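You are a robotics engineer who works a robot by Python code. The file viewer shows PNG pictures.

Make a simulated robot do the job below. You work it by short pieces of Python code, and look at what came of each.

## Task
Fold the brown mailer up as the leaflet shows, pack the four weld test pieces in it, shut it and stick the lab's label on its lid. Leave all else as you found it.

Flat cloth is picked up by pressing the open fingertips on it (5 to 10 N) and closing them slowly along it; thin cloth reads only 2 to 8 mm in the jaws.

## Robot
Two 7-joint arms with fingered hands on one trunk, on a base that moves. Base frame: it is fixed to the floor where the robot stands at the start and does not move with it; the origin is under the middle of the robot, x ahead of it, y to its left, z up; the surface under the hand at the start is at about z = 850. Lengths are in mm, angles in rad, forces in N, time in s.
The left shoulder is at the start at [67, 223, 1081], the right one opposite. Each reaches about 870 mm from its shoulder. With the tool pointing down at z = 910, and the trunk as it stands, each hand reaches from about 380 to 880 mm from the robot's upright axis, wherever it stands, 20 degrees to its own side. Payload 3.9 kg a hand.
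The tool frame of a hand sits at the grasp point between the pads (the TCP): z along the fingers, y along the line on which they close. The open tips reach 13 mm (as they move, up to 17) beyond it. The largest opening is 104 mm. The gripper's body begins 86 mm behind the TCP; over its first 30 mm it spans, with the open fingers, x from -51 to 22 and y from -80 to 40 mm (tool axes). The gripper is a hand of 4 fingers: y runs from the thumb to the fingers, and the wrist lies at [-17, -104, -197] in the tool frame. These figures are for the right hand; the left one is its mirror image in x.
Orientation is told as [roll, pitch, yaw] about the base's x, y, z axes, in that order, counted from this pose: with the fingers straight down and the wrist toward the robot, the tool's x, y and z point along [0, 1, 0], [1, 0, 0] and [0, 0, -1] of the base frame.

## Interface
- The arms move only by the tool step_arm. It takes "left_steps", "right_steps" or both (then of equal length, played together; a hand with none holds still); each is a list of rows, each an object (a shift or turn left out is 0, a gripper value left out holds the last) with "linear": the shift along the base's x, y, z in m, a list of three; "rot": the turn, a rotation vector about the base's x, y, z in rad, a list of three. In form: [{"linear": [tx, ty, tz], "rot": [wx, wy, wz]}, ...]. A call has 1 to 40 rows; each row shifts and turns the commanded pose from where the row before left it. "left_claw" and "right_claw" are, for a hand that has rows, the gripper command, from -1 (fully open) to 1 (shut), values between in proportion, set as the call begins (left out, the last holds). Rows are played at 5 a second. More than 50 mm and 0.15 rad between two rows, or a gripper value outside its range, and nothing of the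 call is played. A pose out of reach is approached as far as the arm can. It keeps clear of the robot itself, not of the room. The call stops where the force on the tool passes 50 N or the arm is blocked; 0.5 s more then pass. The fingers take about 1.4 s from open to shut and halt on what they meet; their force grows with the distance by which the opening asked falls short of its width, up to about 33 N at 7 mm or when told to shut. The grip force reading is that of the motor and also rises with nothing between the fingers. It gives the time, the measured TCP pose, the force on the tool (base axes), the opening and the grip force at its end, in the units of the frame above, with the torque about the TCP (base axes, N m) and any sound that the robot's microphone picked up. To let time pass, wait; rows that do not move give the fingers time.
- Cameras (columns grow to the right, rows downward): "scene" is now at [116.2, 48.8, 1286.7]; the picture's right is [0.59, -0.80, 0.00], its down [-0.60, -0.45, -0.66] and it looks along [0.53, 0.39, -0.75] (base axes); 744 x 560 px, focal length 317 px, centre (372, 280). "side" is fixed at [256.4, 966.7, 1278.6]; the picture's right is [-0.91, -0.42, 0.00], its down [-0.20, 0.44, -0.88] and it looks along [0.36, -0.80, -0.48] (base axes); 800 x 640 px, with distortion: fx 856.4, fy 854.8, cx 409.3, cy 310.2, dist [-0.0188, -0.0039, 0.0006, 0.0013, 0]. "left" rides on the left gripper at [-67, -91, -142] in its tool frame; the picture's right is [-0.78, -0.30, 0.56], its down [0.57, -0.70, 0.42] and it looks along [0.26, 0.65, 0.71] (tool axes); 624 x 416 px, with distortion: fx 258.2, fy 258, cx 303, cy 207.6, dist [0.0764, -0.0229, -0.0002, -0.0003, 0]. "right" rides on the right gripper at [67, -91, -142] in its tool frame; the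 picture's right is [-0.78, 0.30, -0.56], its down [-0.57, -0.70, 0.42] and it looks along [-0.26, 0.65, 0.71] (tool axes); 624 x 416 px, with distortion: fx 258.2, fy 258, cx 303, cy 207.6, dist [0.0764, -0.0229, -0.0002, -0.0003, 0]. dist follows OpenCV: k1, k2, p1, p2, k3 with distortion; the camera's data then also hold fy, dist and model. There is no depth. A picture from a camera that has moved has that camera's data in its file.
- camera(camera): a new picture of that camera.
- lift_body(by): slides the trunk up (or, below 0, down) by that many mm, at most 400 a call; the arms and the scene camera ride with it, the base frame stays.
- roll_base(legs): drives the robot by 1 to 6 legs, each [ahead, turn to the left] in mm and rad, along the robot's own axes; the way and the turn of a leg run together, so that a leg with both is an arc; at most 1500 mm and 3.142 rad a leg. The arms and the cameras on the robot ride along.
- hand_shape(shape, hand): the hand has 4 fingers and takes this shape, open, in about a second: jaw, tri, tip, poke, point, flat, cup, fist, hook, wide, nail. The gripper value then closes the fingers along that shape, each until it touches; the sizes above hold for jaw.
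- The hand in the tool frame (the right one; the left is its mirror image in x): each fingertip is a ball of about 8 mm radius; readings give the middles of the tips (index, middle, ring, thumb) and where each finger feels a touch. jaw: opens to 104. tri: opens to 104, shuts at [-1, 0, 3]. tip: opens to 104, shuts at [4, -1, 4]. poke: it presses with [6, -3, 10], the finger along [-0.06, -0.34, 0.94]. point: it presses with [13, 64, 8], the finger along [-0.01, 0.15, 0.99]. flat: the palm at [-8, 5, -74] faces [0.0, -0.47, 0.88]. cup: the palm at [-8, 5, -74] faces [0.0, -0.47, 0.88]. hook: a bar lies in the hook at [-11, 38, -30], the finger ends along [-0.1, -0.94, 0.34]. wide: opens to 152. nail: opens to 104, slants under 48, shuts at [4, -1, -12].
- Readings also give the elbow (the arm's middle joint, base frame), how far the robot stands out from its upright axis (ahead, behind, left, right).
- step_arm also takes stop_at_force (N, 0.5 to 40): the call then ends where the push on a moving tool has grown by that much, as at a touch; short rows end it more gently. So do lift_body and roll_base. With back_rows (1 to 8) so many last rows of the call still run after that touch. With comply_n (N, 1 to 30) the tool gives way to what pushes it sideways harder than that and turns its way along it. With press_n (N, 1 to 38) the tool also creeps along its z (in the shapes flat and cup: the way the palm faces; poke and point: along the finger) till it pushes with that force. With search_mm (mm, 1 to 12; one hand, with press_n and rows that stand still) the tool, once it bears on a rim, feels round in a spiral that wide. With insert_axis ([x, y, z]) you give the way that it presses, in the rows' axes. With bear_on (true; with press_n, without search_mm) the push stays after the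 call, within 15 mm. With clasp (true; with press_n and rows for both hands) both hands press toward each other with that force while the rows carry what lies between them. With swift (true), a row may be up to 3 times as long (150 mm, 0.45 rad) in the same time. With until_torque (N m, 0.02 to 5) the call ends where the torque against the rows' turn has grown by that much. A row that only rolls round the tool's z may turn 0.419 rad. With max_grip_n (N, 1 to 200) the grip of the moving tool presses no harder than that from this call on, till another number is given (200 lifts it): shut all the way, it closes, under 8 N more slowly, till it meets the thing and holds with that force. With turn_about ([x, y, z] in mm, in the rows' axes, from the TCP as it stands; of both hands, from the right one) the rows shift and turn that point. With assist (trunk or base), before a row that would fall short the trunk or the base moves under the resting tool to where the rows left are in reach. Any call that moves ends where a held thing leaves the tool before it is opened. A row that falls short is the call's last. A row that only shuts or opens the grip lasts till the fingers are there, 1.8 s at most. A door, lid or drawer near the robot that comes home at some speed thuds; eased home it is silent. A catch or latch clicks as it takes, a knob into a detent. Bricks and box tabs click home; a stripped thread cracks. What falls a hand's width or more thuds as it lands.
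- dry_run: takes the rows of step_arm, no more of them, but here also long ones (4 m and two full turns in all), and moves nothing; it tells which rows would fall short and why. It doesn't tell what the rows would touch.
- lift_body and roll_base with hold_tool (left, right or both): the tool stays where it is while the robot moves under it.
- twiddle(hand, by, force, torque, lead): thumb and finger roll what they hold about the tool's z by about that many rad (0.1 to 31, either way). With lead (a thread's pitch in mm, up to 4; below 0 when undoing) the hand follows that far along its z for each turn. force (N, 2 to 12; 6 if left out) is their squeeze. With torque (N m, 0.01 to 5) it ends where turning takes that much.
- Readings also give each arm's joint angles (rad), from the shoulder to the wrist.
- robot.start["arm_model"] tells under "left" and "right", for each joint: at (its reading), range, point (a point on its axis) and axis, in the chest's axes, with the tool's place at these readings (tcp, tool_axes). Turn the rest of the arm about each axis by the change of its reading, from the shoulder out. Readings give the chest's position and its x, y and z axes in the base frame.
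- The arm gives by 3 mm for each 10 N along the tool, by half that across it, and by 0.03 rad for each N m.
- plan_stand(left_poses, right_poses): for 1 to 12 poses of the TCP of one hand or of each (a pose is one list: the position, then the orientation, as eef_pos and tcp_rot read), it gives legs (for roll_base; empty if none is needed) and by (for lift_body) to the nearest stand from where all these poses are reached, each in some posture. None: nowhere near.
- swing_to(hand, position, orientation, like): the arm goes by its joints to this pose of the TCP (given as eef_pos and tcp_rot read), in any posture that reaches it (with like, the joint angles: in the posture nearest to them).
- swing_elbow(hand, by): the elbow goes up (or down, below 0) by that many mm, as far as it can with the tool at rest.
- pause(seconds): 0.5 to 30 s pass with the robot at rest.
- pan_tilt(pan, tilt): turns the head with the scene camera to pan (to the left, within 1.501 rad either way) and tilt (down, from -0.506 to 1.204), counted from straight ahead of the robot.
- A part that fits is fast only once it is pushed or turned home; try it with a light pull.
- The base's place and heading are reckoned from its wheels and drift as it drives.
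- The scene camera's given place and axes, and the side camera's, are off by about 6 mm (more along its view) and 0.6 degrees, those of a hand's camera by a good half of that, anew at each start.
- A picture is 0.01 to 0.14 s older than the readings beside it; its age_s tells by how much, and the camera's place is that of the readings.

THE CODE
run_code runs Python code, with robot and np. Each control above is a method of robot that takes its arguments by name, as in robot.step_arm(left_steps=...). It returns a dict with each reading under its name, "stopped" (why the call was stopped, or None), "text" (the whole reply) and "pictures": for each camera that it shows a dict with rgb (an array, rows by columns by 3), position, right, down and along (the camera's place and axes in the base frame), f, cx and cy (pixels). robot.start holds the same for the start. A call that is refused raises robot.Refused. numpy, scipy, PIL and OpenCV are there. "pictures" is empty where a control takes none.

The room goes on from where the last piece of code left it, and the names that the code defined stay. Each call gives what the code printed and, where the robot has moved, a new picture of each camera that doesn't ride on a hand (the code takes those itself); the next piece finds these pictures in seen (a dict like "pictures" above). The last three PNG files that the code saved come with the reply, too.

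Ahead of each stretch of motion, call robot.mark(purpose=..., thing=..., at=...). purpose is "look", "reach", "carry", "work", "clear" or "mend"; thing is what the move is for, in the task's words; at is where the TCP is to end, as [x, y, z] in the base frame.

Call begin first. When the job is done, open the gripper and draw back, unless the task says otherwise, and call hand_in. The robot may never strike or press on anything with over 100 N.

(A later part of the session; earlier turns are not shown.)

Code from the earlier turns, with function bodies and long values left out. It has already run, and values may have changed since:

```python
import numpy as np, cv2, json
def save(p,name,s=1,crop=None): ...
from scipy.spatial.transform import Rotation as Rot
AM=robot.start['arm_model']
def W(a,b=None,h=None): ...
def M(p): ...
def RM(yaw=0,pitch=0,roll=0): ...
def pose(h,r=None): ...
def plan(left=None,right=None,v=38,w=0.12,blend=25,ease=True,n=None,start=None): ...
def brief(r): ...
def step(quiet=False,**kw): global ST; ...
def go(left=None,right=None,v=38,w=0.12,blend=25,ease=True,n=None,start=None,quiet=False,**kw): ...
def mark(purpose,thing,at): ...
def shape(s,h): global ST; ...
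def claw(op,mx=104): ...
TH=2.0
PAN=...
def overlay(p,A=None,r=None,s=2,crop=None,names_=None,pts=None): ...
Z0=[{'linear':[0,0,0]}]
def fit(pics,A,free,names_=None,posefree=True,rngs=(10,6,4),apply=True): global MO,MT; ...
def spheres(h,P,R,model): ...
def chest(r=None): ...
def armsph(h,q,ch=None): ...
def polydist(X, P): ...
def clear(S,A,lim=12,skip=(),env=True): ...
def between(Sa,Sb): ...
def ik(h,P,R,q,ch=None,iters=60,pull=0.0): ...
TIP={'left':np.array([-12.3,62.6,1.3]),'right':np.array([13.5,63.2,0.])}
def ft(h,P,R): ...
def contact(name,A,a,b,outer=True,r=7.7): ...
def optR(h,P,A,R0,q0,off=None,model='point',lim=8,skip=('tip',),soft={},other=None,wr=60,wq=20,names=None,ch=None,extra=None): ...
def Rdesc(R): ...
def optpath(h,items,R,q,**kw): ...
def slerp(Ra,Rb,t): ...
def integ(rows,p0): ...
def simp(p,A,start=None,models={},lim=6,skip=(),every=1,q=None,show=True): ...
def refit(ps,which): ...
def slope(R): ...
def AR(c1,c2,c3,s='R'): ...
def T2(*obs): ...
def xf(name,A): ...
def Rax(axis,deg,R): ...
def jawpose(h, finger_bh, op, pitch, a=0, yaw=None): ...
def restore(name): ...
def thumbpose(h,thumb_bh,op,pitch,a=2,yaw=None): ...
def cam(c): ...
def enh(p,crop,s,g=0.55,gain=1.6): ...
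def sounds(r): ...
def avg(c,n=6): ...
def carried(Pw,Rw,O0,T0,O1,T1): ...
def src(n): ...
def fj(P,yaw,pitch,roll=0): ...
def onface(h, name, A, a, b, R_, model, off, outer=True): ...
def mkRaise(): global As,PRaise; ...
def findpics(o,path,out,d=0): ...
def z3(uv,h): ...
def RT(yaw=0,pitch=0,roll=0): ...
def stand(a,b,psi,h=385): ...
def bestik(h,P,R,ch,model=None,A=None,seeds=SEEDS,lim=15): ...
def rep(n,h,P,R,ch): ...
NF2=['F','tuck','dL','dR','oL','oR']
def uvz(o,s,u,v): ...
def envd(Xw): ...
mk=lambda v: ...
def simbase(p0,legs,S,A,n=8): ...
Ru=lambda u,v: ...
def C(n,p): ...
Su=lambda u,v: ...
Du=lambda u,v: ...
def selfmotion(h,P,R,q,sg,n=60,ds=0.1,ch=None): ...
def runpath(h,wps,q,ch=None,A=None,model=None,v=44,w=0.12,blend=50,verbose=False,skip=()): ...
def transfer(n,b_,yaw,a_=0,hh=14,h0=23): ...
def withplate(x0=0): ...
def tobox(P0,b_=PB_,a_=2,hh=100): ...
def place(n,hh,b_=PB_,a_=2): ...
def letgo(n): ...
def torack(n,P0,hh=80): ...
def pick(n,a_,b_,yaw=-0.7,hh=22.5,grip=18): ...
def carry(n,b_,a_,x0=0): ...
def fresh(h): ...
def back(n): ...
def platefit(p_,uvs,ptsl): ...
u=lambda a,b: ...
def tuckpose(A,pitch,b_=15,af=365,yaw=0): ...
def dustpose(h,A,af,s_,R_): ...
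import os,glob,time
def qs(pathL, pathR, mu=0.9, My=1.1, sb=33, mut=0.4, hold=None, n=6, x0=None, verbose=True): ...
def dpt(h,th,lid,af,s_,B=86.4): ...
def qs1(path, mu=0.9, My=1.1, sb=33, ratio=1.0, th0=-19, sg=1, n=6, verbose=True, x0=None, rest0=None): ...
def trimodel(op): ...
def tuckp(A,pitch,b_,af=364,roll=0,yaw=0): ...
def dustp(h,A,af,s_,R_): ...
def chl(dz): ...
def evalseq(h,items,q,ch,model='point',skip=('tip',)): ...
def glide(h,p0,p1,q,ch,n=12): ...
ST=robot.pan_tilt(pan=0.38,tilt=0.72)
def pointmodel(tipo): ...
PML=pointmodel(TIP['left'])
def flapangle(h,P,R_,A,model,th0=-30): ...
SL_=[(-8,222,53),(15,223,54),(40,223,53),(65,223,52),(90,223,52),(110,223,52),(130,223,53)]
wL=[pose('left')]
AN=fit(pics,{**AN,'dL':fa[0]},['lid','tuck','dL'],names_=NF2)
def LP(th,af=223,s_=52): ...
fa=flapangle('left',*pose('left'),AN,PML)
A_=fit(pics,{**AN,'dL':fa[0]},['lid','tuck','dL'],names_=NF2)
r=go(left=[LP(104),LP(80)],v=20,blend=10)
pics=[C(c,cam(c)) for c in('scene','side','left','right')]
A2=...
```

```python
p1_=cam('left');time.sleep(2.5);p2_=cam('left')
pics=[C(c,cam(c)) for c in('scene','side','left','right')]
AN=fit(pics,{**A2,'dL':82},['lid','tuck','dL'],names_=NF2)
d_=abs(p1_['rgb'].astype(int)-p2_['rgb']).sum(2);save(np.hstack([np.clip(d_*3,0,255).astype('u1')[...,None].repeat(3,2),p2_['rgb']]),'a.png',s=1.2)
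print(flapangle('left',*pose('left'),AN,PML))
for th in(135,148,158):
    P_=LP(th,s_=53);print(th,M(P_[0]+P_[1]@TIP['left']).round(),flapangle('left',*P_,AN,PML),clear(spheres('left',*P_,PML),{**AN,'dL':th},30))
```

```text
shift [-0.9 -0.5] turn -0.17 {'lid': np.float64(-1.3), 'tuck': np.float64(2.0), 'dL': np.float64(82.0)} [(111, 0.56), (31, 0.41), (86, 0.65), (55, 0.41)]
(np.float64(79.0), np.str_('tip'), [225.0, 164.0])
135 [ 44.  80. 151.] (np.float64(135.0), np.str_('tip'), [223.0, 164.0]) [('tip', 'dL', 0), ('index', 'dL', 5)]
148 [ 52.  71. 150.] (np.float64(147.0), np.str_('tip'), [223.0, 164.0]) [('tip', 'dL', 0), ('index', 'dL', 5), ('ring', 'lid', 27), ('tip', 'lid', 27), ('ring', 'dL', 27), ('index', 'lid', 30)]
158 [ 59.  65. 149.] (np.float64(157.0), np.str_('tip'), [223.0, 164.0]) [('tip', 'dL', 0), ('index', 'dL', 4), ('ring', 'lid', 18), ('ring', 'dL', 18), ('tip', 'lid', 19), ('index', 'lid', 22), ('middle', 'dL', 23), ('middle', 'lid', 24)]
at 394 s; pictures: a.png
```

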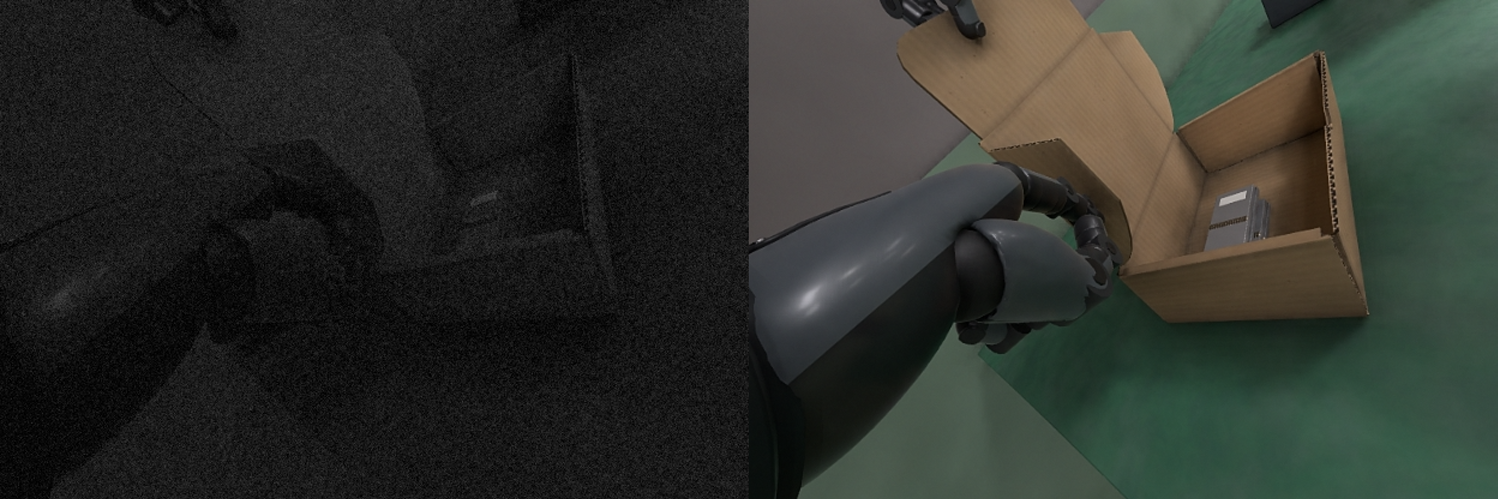

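```python
mark('work','left dust flap of the mailer',LP(147)[0])
r=go(left=[LP(104),LP(127,s_=53),LP(147,s_=53)],v=20,blend=10)
pics=[C(c,cam(c)) for c in('scene','side','left','right')]
fa=flapangle('left',*pose('left'),AN,PML);print(fa)
A_=fit(pics,{**AN,'dL':fa[0]},['lid','tuck','dL'],names_=NF2,apply=False)
mark('clear','left dust flap of the mailer',LP(84)[0])
r=go(left=[LP(127),LP(104),LP(84)],v=24,blend=10)
pics=[C(c,cam(c)) for c in('scene','side','left','right')]
for th in(92,102):
    A2=fit(pics,{**AN,'dL':th},['lid','tuck','dL'],names_=NF2,apply=False)
save(overlay(pics[3],A2,None,s=2),'right.png');save(overlay(pics[2],A2,None,s=2),'left.png')
```

```text
stopped: None | t 395.8 | chest z 1265.9
left M [ 23.7 129.8 123. ] ypr [-54.3 -22.2  -0.1] F [-2.7  5.1  0.2] T [-0.06, -0.14, 0.02] op 96.1 g 0.1 point
    tips [[45.4, 77.4, 144.1], [16.4, 158.0, 172.4], [29.0, 173.4, 175.5], [18.7, 104.9, 158.4]] q [0.01, 0.67, 0.26, 1.84, 1.44, -1.22, -0.81]
right M [ 98.2  38.5 288.5] ypr [-0.1 -5.2  6. ] F [ 0.5 -3.3  1.2] T [0.03, -0.06, 0.11] op 0.2 g 24.0 tri
    tips [[102.9, 45.0, 287.4], [103.4, 27.4, 283.6], [87.7, 2.1, 348.7], [89.7, 38.7, 285.5]] q [1.79, 0.03, -1.45, 1.0, 1.09, -1.12, 1.39]
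  * left_touch [[-7.6, 64.9, 6.7], None, None, None]
  * right_touch [[7.0, 0.2, 2.3], [-11.3, -1.0, 2.7], None, [0.2, -2.5, 3.2]]
  * left joints allow a turn about the tool's z of [2.618, -2.793]
(np.float64(144.0), np.str_('tip'), [222.0, 165.0])
shift [1.2 0.2] turn -0.15 {'lid': np.float64(-0.5), 'tuck': np.float64(2.1), 'dL': np.float64(141.5)} [(102, 0.57), (42, 0.65), (84, 0.73), (64, 0.5)]
stopped: None | t 396.8 | chest z 1265.9
left M [ 16.4 183.2 128. ] ypr [-56.4 -19.4  -0.2] F [-0.3 -0.5 -0.5] T [0.0, 0.03, -0.02] op 0.0 g 0.1 point
    tips [[39.8, 125.5, 150.8], [11.5, 209.7, 178.7], [24.8, 224.4, 181.9], [11.4, 157.1, 162.6]] q [0.02, 0.75, 0.34, 1.74, 1.54, -1.33, -0.9]
right M [ 98.3  39.  288.5] ypr [ 0.3 -5.2  6. ] F [ 0.7 -1.8  0. ] T [0.04, -0.03, 0.09] op 0.2 g 24.2 tri
    tips [[103.0, 45.5, 287.4], [103.6, 27.9, 283.6], [88.1, 2.5, 348.7], [89.8, 39.2, 285.5]] q [1.79, 0.03, -1.45, 1.0, 1.09, -1.12, 1.39]
  * right_touch [[6.6, 0.3, 1.9], [-11.8, -1.6, 2.4], None, [-0.8, -2.9, 3.0]]
  * left joints allow a turn about the tool's z of [2.443, -4.189]
shift [2.3 1. ] turn -0.06 {'lid': np.float64(-0.6), 'tuck': np.float64(1.4), 'dL': np.float64(96.0)} [(110, 0.64), (31, 1.17), (89, 0.69), (64, 0.45)]
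shift [2.3 1. ] turn -0.06 {'lid': np.float64(-0.6), 'tuck': np.float64(1.4), 'dL': np.float64(96.0)} [(110, 0.62), (30, 1.23), (89, 0.7), (67, 0.46)]
at 397 s; pictures: scene, side, right.png, left.png
```

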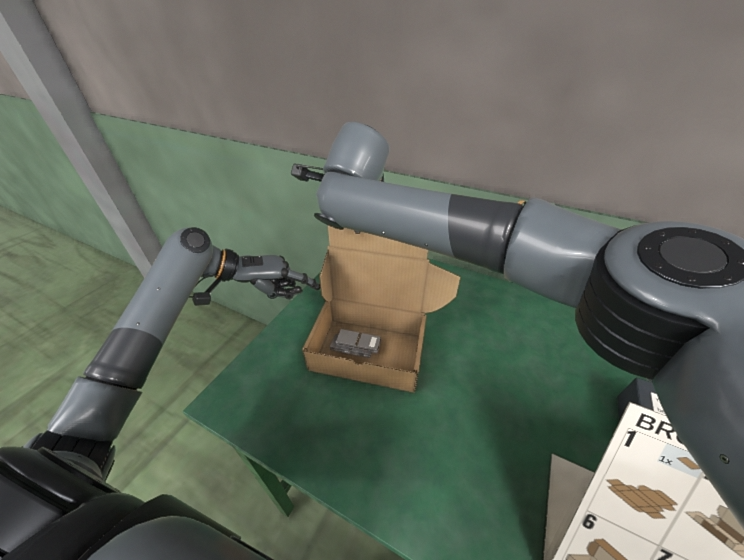

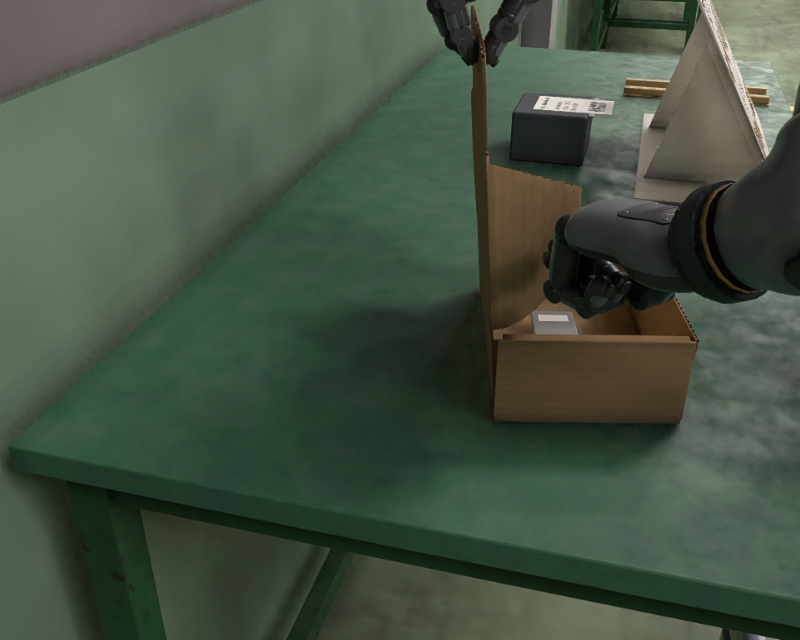

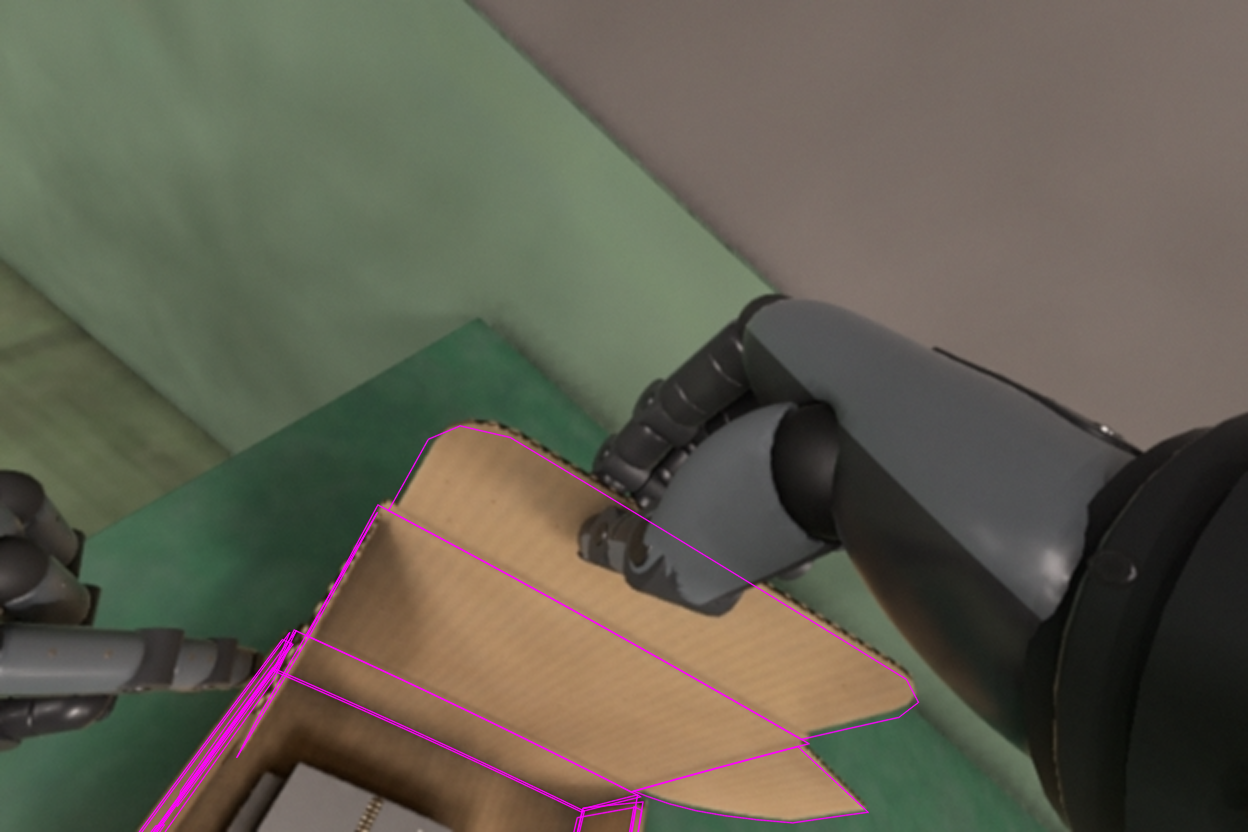

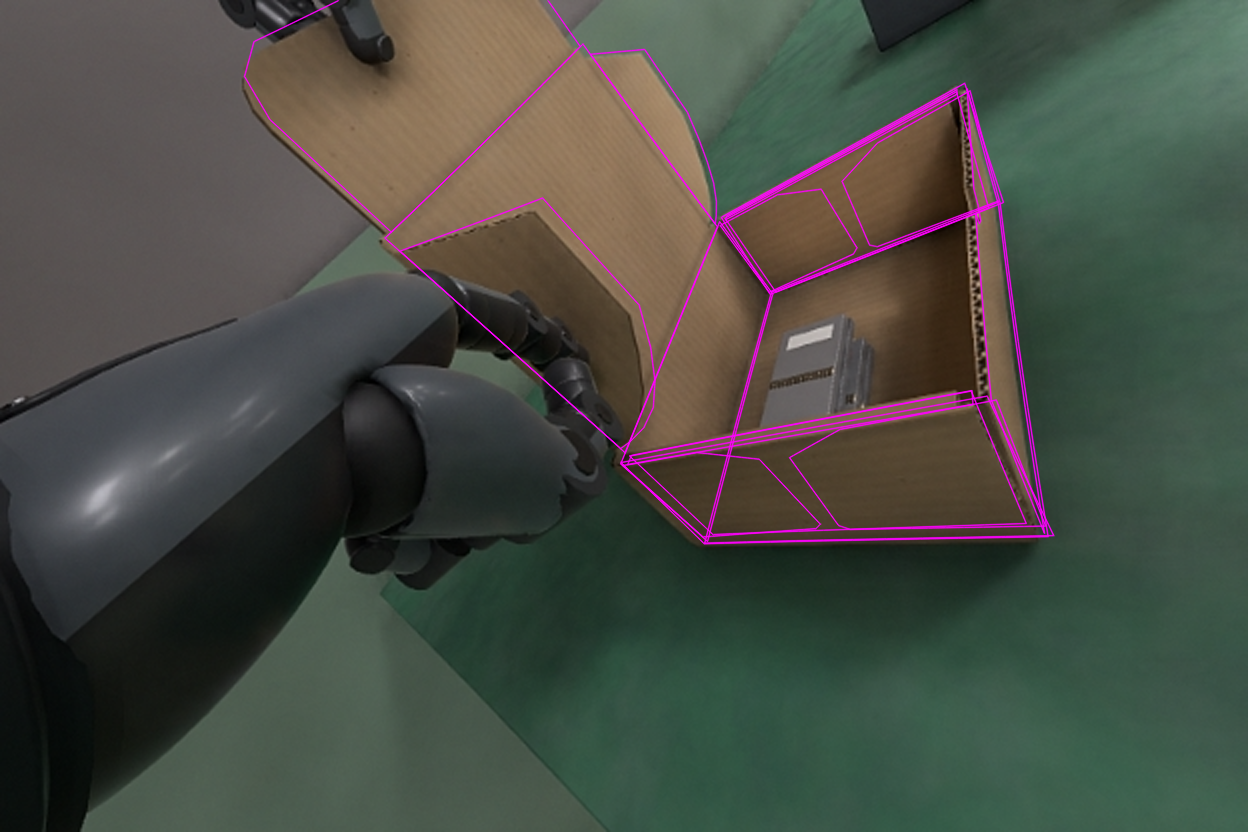

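```python
pics=[C(c,cam(c)) for c in('scene','side','left','right')]
AN=fit(pics,{**AN,'dL':96},['lid','tuck','dL','dR'],names_=NF2)
save(overlay(pics[3],AN,None,s=2),'right.png');save(overlay(pics[2],AN,None,s=2),'left.png');save(overlay(pics[0],AN,None,s=5,crop=(270,190,490,410)),'scene.png')
print(M(fresh('left')),M(pose('left')[0]))
```

```text
shift [2.4 0.8] turn 0.06 {'lid': np.float64(-0.7), 'tuck': np.float64(1.8), 'dL': np.float64(95.8), 'dR': np.float64(0.3)} [(107, 0.63), (33, 1.24), (79, 0.71), (66, 0.34)]
[ 15.2 182.7 128.2] [ 14.2 182.3 128. ]
at 397 s; pictures: right.png, left.png, scene.png
```

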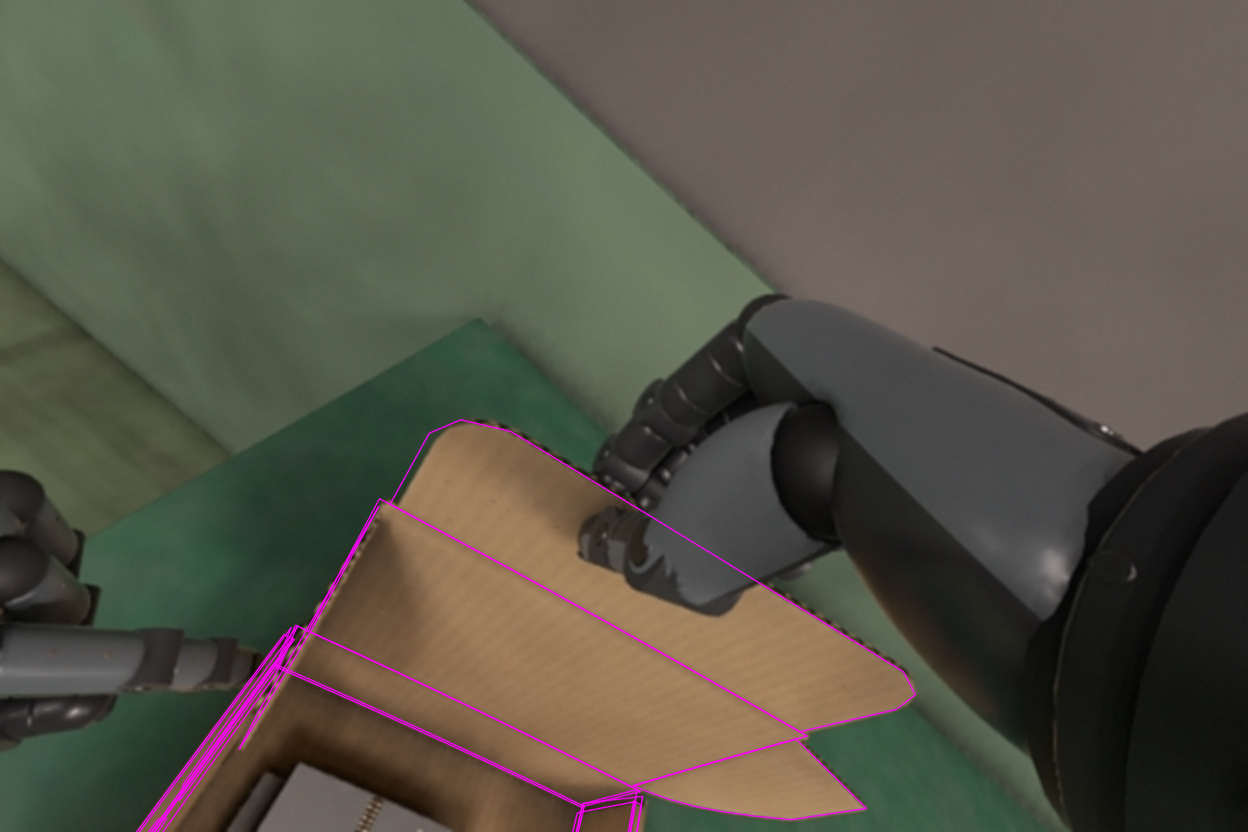

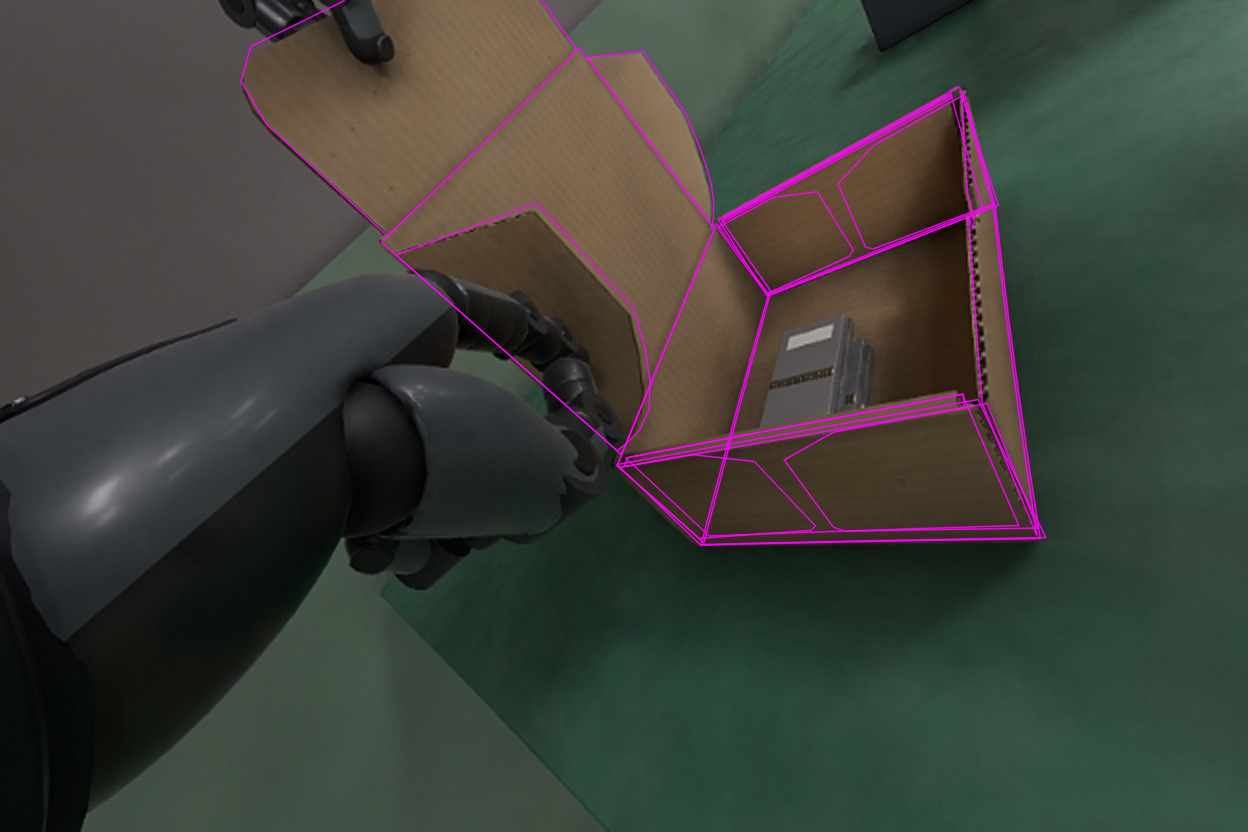

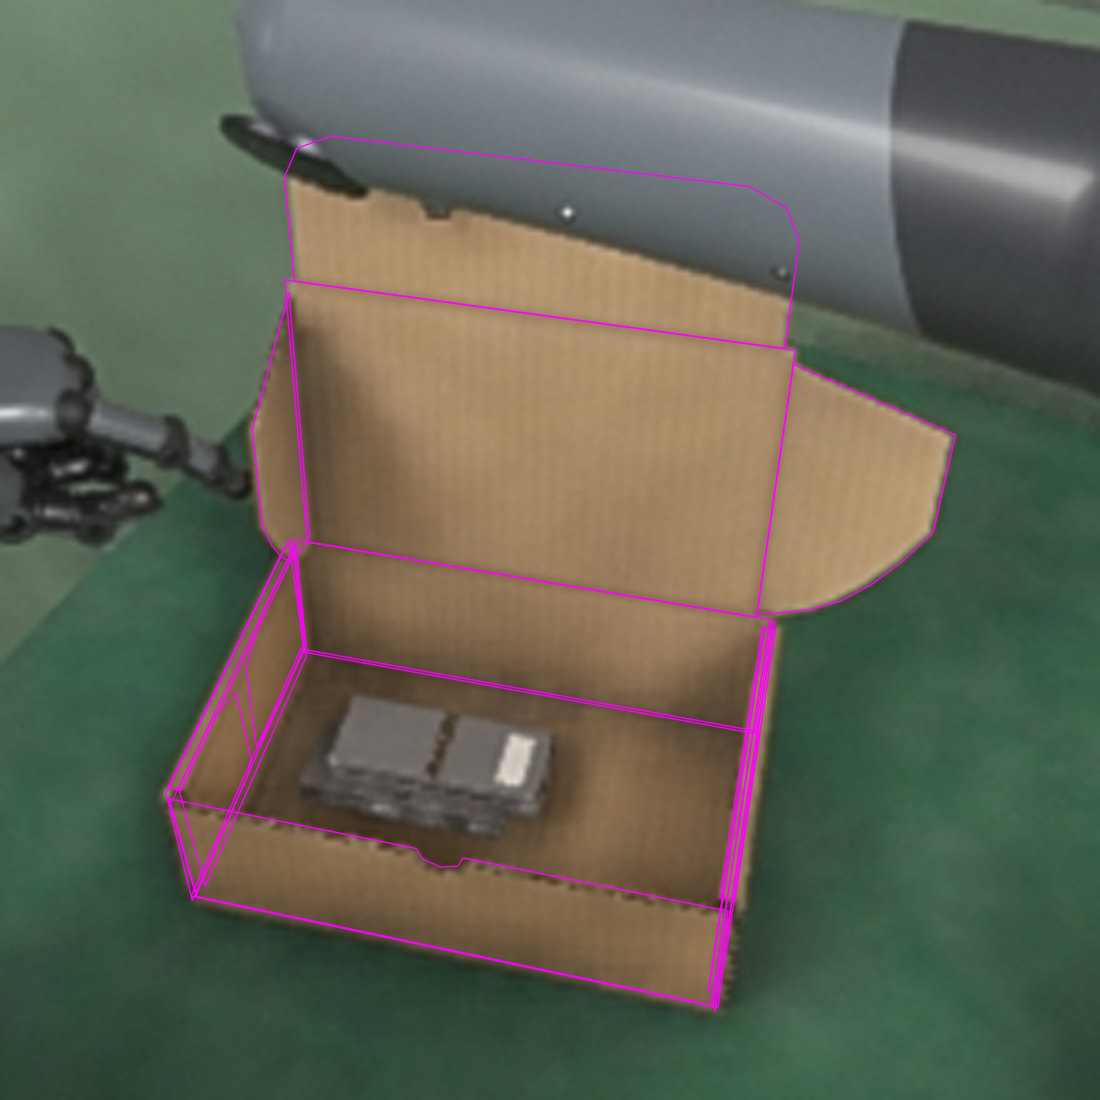

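```python
AN['dL']=94.5;AN['dR']=-1
ch=chest();qR=np.array(ST['right_joint angles']);qL=np.array(ST['left_joint angles'])
B0=-12
TL=tuckp(AN,-6,B0,af=363)
RR=RM(72,-4)
P0,R0_=pose('right')
wR=[(P0,R0_),(P0-R0_[:,2]*52,R0_),(W(100,-130,350),RM(30,-5)),ft('right',(138,-222,215),RR)]
wL=[pose('left'),(W(-5,215,190),RM(-50,-15)),(W(10,185,350),RM(-30,-10)),(TL[0]-TL[1][:,2]*62,TL[1])]
def both(wL,wR,mL,mR,A,n=None,v=42,blend=30,qs_=None,ch=None,verbose=True,skip=()):
    pp=plan(left=wL[1:],right=wR[1:],v=v,blend=blend,n=n,start={'left':wL[0],'right':wR[0]});tl=integ(pp['left_steps'],wL[0]);tr=integ(pp['right_steps'],wR[0])
    ql,qr=qs_ or (np.array(ST['left_joint angles']),np.array(ST['right_joint angles']))
    for i,(a,b) in enumerate(zip(tl,tr)):
        ql,e1=ik('left',*a,ql,ch=ch);qr,e2=ik('right',*b,qr,ch=ch)
        Sl={**spheres('left',*a,mL),**armsph('left',ql,ch)};Sr={**spheres('right',*b,mR),**armsph('right',qr,ch)}
        A_=A[i] if isinstance(A,list) else A
        mg=[round(float(np.minimum(q-np.array(AM[h]['range'])[:,0],np.array(AM[h]['range'])[:,1]-q).min()),2) for h,q in(('left',ql),('right',qr))]
        if verbose: print(i,round(e1),round(e2),mg,between(Sl,Sr),clear(Sl,A_,40,skip)[:1],clear(Sr,A_,60,skip)[:2])
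    return pp,ql,qr
pp,ql,qr=both(wL,wR,PML,trimodel(50),AN);print(ql.round(2),qr.round(2))
```

```text
0 1 1 [0.67, 0.45] (140, 'index', 'thumb') [('tip', 'dL', 15)] [('index', 'tuck', 23), ('middle', 'tuck', 23)]
1 0 0 [0.65, 0.52] (164, 'index', 'thumb') [('tip', 'dL', 31)] [('middle', 'tuck', 35), ('thumb', 'tuck', 36)]
2 0 0 [0.59, 0.66] (187, 'index', 'thumb') [] [('thumb', 'tuck', 40), ('index', 'tuck', 42)]
3 0 0 [0.53, 0.8] (203, 'index', 'index') [] [('thumb', 'tuck', 39), ('index', 'tuck', 44)]
4 0 0 [0.48, 0.91] (216, 'tip', 'index') [] [('thumb', 'tuck', 41), ('index', 'tuck', 45)]
5 0 0 [0.46, 1.0] (236, 'tip', 'index') [] [('index', 'tuck', 45), ('thumb', 'tuck', 55)]
6 0 0 [0.43, 1.05] (240, 'tip', 'index') [] [('index', 'tuck', 44), ('middle', 'tuck', 60)]
7 0 0 [0.4, 1.09] (230, 'tip', 'index') [] [('index', 'tuck', 49)]
8 0 0 [0.39, 1.09] (223, 'tip', 'index') [] []
9 0 0 [0.4, 1.04] (219, 'tip', 'index') [] []
10 0 0 [0.44, 0.96] (220, 'tip', 'index') [] [('index', 'dR', 60)]
11 0 0 [0.42, 0.86] (224, 'tip', 'index') [] []
12 0 0 [0.38, 0.78] (225, 'thumb', 'palm') [] []
[ 0.9  1.  -0.5  2.   0.8 -1.6  1. ] [ 1.4  0.5 -1.   0.8  1.9 -1.2 -1. ]
at 397 s; pictures: none, as the robot has not moved
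```

```python
def RP(th,lid=None,af=223,s_=52,R_=None,A=None):
    A={**(A or AN),'dR':th}
    if lid is not None: A['lid']=lid
    return dustp('right',A,af,s_,RR if R_ is None else R_)
TKS=[(-1,0,-6),(-1,20,-22),(-1,40,-38),(-1,60,-52),(-1,80,-65),(-1,100,-78),(15,87,-80),(30,75,-82),(43,65,-84),(53,57,-85)]
it=[(tuckp({**AN,'lid':l,'tuck':t},p_,B0,af=363),{**AN,'lid':l,'tuck':t,'dR':99}) for l,t,p_ in TKS]
q=ql
for i in range(len(it)):
    q=glide('left',it[i-1][0] if i else wL[-1],it[i][0],q,ch,n=4);r_=evalseq('left',[it[i]],q,ch,trimodel(2),skip=[('index','tuck'),('middle','tuck'),('thumb','tuck')])[0]
    print(TKS[i],M(it[i][0][0]).round(),r_[:4],r_[4].round(1))
qLend=q
q=qr;prev=wR[-1]
for th,l in((-25,-1),(0,-1),(50,-1),(99,-1),(99,20),(99,43)):
    P_=RP(th,l);q=glide('right',prev,P_,q,ch,n=5);prev=P_;r_=evalseq('right',[(P_,{**AN,'dR':max(th,-1),'lid':l,'tuck':100-l})],q,ch)[0];print(th,l,M(P_[0]+P_[1]@TIP['right']).round(),r_[:4],r_[4].round(1))
for l,R_ in((53,RM(60,-10)),(70,RM(55,-10)),(92,RM(50,-10))):
    A={**AN,'dR':89,'lid':l,'tuck':90};P_=ft('right',contact('lid',A,272,-55),R_);q=glide('right',prev,P_,q,ch,n=5);prev=P_;r_=evalseq('right',[(P_,A)],q,ch)[0];print(l,M(P_[0]+P_[1]@TIP['right']).round(),r_[:4],r_[4].round(1))
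```

```text
(-1, 0, -6) [ 98. -12. 290.] (0, 0.5, [('ring', 'tuck', 15), ('thumb', 'lid', 48)], []) [ 0.8  1.  -0.6  2.   0.7 -1.5  1. ]
(-1, 20, -22) [ 77. -12. 288.] (0, 0.34, [('ring', 'tuck', 15), ('thumb', 'lid', 48)], []) [ 0.6  1.1 -0.6  2.2  0.3 -1.4  1.2]
(-1, 40, -38) [ 58. -12. 279.] (0, 0.26, [('ring', 'tuck', 15), ('middle', 'lid', 49)], []) [ 0.4  1.1 -0.7  2.3 -0.2 -1.2  1.4]
(-1, 60, -52) [ 44. -12. 264.] (0, 0.32, [('ring', 'tuck', 15), ('middle', 'lid', 48)], []) [ 0.2  1.  -0.7  2.2 -0.6 -1.1  1.6]
(-1, 80, -65) [ 35. -12. 245.] (0, 0.46, [('ring', 'tuck', 16), ('middle', 'lid', 47)], []) [ 0.2  1.  -0.7  2.1 -1.1 -1.1  1.9]
(-1, 100, -78) [ 33. -12. 225.] (0, 0.67, [('ring', 'tuck', 17), ('middle', 'lid', 46)], [('fore', 'table', 84)]) [ 0.2  0.9 -0.8  1.8 -1.5 -1.2  2.2]
(15, 87, -80) [ -8. -12. 219.] (0, 0.6, [('ring', 'tuck', 17), ('middle', 'lid', 46)], [('fore', 'table', 72)]) [ 0.1  1.  -0.8  1.9 -1.5 -1.2  2.2]
(30, 75, -82) [-45. -12. 203.] (0, 0.58, [('ring', 'tuck', 17), ('middle', 'lid', 45)], [('fore', 'table', 50)]) [ 0.   1.  -0.9  1.9 -1.6 -1.3  2.2]
(43, 65, -84) [-73. -12. 182.] (0, 0.6, [('ring', 'tuck', 18), ('middle', 'lid', 45)], [('fore', 'table', 23)]) [-0.   0.9 -0.9  1.9 -1.7 -1.4  2.2]
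(53, 57, -85) [-91. -12. 161.] (0, 0.55, [('ring', 'tuck', 18), ('middle', 'lid', 45)], [('fore', 'table', 1)]) [-0.   0.9 -1.   1.8 -1.8 -1.5  2.3]
-25 -1 [ 117. -154.  145.] (1, 0.88, [('thumb', 'dR', 1), ('index', 'dR', 6)], [('fore', 'leaflet', 59)]) [ 1.3  0.5 -1.1  1.   1.9 -1.  -0.8]
0 -1 [  96. -163.  146.] (0, 0.99, [('index', 'dR', -11), ('thumb', 'dR', 5)], [('fore', 'leaflet', 59)]) [ 1.3  0.6 -1.1  1.2  1.9 -1.  -0.8]
50 -1 [  53. -151.  150.] (0, 1.05, [('index', 'dR', 1), ('thumb', 'dR', 15)], [('fore', 'leaflet', 61)]) [ 1.2  0.7 -1.2  1.5  1.8 -0.9 -0.6]
99 -1 [  34. -111.  151.] (0, 0.96, [('index', 'dR', 2), ('index', 'tuck', 24)], [('fore', 'leaflet', 62)]) [ 1.3  0.7 -1.2  1.5  1.7 -0.8 -0.5]
99 20 [  12. -111.  130.] (0, 0.87, [('index', 'dR', 1), ('thumb', 'dR', 30)], [('fore', 'leaflet', 46)]) [ 1.2  0.7 -1.3  1.6  1.6 -0.8 -0.4]
99 43 [  -2. -111.   98.] (0, 0.84, [('index', 'dR', 1), ('index', 'oR', 17)], [('fore', 'leaflet', 21)]) [ 1.2  0.7 -1.3  1.7  1.6 -0.7 -0.4]
53 [ -2. -55. 162.] (0, 0.64, [('thumb', 'lid', -7), ('thumb', 'tuck', -7)], [('fore', 'leaflet', 31)]) [ 1.2  0.8 -1.3  1.9  1.1 -0.6  0.3]
70 [-22. -55. 134.] (1, 0.57, [('thumb', 'lid', 3), ('thumb', 'tuck', 3)], [('fore', 'leaflet', 6)]) [ 1.1  0.8 -1.3  1.9  0.8 -0.7  0.5]
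92 [-35. -55.  91.] (0, 0.57, [('index', 'lid', 8), ('thumb', 'lid', 17)], [('fore', 'leaflet', 1)]) [ 0.9  0.7 -1.3  1.9  0.6 -0.7  0.7]
at 397 s; pictures: none, as the robot has not moved
```

```python
TKS=[(-1,0,-6),(-1,20,-22),(-1,40,-37),(-1,60,-50),(-1,80,-63),(-1,98,-74),(15,82,-74),(30,66,-73),(43,52,-72)]
it=[(tuckp({**AN,'lid':l,'tuck':t},p_,B0,af=363),{**AN,'lid':l,'tuck':t,'dR':99}) for l,t,p_ in TKS]
q=ql
for i in range(len(it)):
    q=glide('left',it[i-1][0] if i else wL[-1],it[i][0],q,ch,n=4);r_=evalseq('left',[it[i]],q,ch,trimodel(2),skip=[('index','tuck'),('middle','tuck'),('thumb','tuck')])[0]
    if i>4: print(TKS[i],M(it[i][0][0]).round(),r_[:4],r_[4].round(1))
qLend=q
for Rf,Rl in((RM(72,4),(RM(70,12),RM(60,12),RM(45,8))),(RM(60,6),(RM(45,18),RM(35,12),RM(25,5))),(RM(60,6),(RM(40,10,-20),RM(30,8,-15),RM(20,5,-8))),(RM(60,6),(RM(60,5,-25),RM(50,5,-20),RM(35,5,-8)))):
  q=qr;prev=wR[-1];print()
  for th,l,f in((-25,-1,0),(50,-1,0),(99,-1,.5),(99,20,1),(99,43,1)):
    R_=Rot.from_rotvec(Rot.from_matrix(Rf@RR.T).as_rotvec()*f).as_matrix()@RR
    P_=RP(th,l,R_=R_,af=228);q=glide('right',prev,P_,q,ch,n=5);prev=P_;r_=evalseq('right',[(P_,{**AN,'dR':max(th,-1),'lid':l,'tuck':100-l})],q,ch)[0]
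  print(th,l,M(P_[0]+P_[1]@TIP['right']).round(),r_[:4],r_[4].round(1))
  for l,R_ in zip((43,70,92),Rl):
    A={**AN,'dR':89,'lid':l,'tuck':90};P_=ft('right',contact('lid',A,282,-62),R_);q=glide('right',prev,P_,q,ch,n=5);prev=P_;r_=evalseq('right',[(P_,A)],q,ch)[0];print(l,M(P_[0]+P_[1]@TIP['right']).round(),r_[:4],r_[4].round(1))
```

```text
(-1, 98, -74) [ 33. -12. 227.] (0, 0.61, [('ring', 'tuck', 17), ('middle', 'lid', 45)], [('fore', 'table', 98)]) [ 0.2  1.  -0.8  1.9 -1.4 -1.1  2.1]
(15, 82, -74) [ -9. -12. 224.] (0, 0.5, [('ring', 'tuck', 17), ('middle', 'lid', 45)], [('fore', 'table', 95)]) [ 0.1  1.  -0.8  2.  -1.4 -1.2  2.1]
(30, 66, -73) [-46. -12. 213.] (0, 0.43, [('ring', 'tuck', 17), ('middle', 'lid', 45)], [('fore', 'table', 87)]) [-0.   1.  -0.8  2.1 -1.5 -1.2  2.1]
(43, 52, -72) [-74. -12. 195.] (0, 0.41, [('ring', 'tuck', 17), ('middle', 'lid', 45)], [('fore', 'table', 73)]) [-0.1  1.  -0.9  2.1 -1.5 -1.3  2.1]

99 43 [  -6. -111.  102.] (0, 0.85, [('index', 'dR', -1), ('index', 'lid', 14)], [('fore', 'leaflet', 44)]) [ 1.3  0.7 -1.4  1.7  1.6 -0.8 -0.3]
43 [  8. -62. 183.] (0, 0.94, [('index', 'lid', 6), ('thumb', 'lid', 11)], []) [ 1.5  0.6 -1.3  1.5  1.6 -1.1 -0.1]
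70 [-31. -62. 138.] (0, 0.72, [('index', 'lid', 8), ('index', 'tuck', 18)], [('fore', 'leaflet', 88)]) [ 1.4  0.6 -1.4  1.8  1.4 -1.   0.3]
92 [-45. -62.  92.] (0, 0.58, [('index', 'lid', 8), ('index', 'tuck', 20)], [('fore', 'leaflet', 39)]) [ 1.3  0.7 -1.5  1.9  1.  -0.9  0.8]

99 43 [  -6. -111.  102.] (0, 0.73, [('index', 'dR', -1), ('index', 'lid', 12)], [('fore', 'leaflet', 42)]) [ 1.3  0.8 -1.4  1.8  1.3 -0.8  0.1]
43 [  8. -62. 183.] (0, 0.84, [('index', 'lid', 6), ('thumb', 'lid', 13)], []) [ 1.6  0.5 -1.4  1.6  1.5 -1.2  0.5]
70 [-31. -62. 138.] (0, 0.58, [('index', 'lid', 8), ('index', 'tuck', 18)], [('fore', 'leaflet', 86)]) [ 1.5  0.6 -1.5  1.9  1.1 -1.1  1. ]
92 [-45. -62.  92.] (0, 0.51, [('index', 'lid', 8), ('index', 'tuck', 20)], [('fore', 'leaflet', 36)]) [ 1.3  0.6 -1.6  2.   0.7 -1.1  1.3]

99 43 [  -6. -111.  102.] (0, 0.73, [('index', 'dR', -1), ('index', 'lid', 12)], [('fore', 'leaflet', 42)]) [ 1.3  0.8 -1.4  1.8  1.3 -0.8  0.1]
43 [  8. -62. 183.] (0, 0.65, [('index', 'lid', 4), ('thumb', 'lid', 8)], []) [ 1.6  0.5 -1.5  1.9  1.  -1.2  0.8]
70 [-31. -62. 138.] (0, 0.54, [('index', 'lid', 7), ('index', 'tuck', 16)], [('fore', 'leaflet', 80)]) [ 1.5  0.5 -1.5  2.   0.8 -1.3  1.1]
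92 [-45. -62.  92.] (0, 0.54, [('index', 'lid', 8), ('index', 'tuck', 19)], [('fore', 'leaflet', 39)]) [ 1.3  0.5 -1.6  2.   0.7 -1.3  1.4]

99 43 [  -6. -111.  102.] (0, 0.73, [('index', 'dR', -1), ('index', 'lid', 12)], [('fore', 'leaflet', 42)]) [ 1.3  0.8 -1.4  1.8  1.3 -0.8  0.1]
43 [  8. -62. 183.] (0, 0.58, [('index', 'lid', 3), ('thumb', 'lid', 4)], [('fore', 'leaflet', 92)]) [ 1.5  0.7 -1.5  1.9  0.9 -1.   0.5]
70 [-31. -62. 138.] (0, 0.5, [('index', 'lid', 6), ('index', 'tuck', 14)], [('fore', 'leaflet', 60)]) [ 1.4  0.6 -1.5  2.   0.7 -1.1  0.8]
92 [-45. -62.  92.] (0, 0.52, [('index', 'lid', 8), ('index', 'tuck', 19)], [('fore', 'leaflet', 26)]) [ 1.2  0.6 -1.5  2.   0.6 -1.2  1. ]
at 397 s; pictures: none, as the robot has not moved
```

```python
pp=plan(left=wL[1:],right=wR[1:],v=42,blend=30)
pl2=plan(left=wL[1:],v=42,blend=30,n=len(pp['left_steps'])+3)
pp={'left_steps':pl2['left_steps'],'right_steps':Z0*3+pp['right_steps']}
print(robot.dry_run(**pp)['text'][:100])
mark('reach','right dust flap of the mailer',wR[-1][0])
r=step(**pp,right_claw=claw(46))
if not r['stopped']:
    shape('point','right');shape('tri','left');brief(ST)
    print(ST['right_fingertips'])
pics=[C(c,cam(c)) for c in('scene','side','left','right')]
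AN=fit(pics,AN,['lid','tuck','dL','dR'],names_=NF2)
save(overlay(pics[3],AN,None,s=2),'right.png');save(overlay(pics[2],AN,None,s=2),'left.png')
```

```text
every row is in reach
left fingertips at the last pose, as now bent (base frame): [[553.0, 317.0, 12
stopped: None | t 400.6 | chest z 1265.8
left M [ 86.7 -11.6 350.5] ypr [-0.2 -5.7  0.2] F [ 0.4 -0.2  0.4] T [-0.02, 0.0, 0.01] op 96.1 g 0.1 point
    tips [[148.9, -25.2, 355.6], [74.6, -1.3, 405.6], [70.6, 17.9, 410.1], [113.3, -30.4, 379.5]] q [0.9, 0.96, -0.5, 1.97, 0.76, -1.66, 0.95]
right M [ 131.6 -286.1  212.6] ypr [71.8 -4.   0. ] F [-0.1  0.2 -0.1] T [0.0, -0.01, -0.02] op 46.1 g 0.0 tri
    tips [[132.0, -254.4, 211.2], [151.5, -259.5, 210.0], [157.1, -305.9, 266.4], [122.3, -316.2, 207.5]] q [1.39, 0.52, -1.0, 0.81, 1.9, -1.22, -0.96]
  * left joints allow a turn about the tool's z of [2.618, -2.443]
  * right joints allow a turn about the tool's z of [2.618, 0.0]
stopped: None | t 403.1 | chest z 1265.7
left M [ 86.9 -11.9 350.4] ypr [-0.2 -5.8  0.2] F [-0.6 -0.1  0.9] T [0.02, -0.01, -0.02] op 91.5 g 0.1 tri
    tips [[145.6, -24.3, 354.5], [139.0, -1.4, 352.5], [73.5, 18.2, 404.5], [33.0, -12.6, 341.8]] q [0.89, 0.96, -0.49, 1.97, 0.76, -1.66, 0.95]
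right M [ 131.5 -285.4  213.6] ypr [71.7 -3.8  0.1] F [0.4 0.6 0.2] T [-0.01, 0.02, 0.0] op 0.2 g 0.1 point
    tips [[139.2, -221.8, 217.1], [138.3, -298.8, 269.0], [155.8, -308.7, 273.4], [122.5, -252.8, 242.1]] q [1.39, 0.52, -1.0, 0.81, 1.9, -1.22, -0.96]
[[12.6, 62.9, 0.7], [-10.6, -6.9, -55.9], [-30.3, -10.5, -60.6], [18.8, 29.9, -26.5]]
shift [-1.   1.6] turn -0.12 {'lid': np.float64(-1.1), 'tuck': np.float64(3.7), 'dL': np.float64(95.9), 'dR': np.float64(-0.3)} [(136, 0.41), (64, 0.55), (61, 0.48), (76, 0.83)]
at 404 s; pictures: scene, side, right.png, left.png
```

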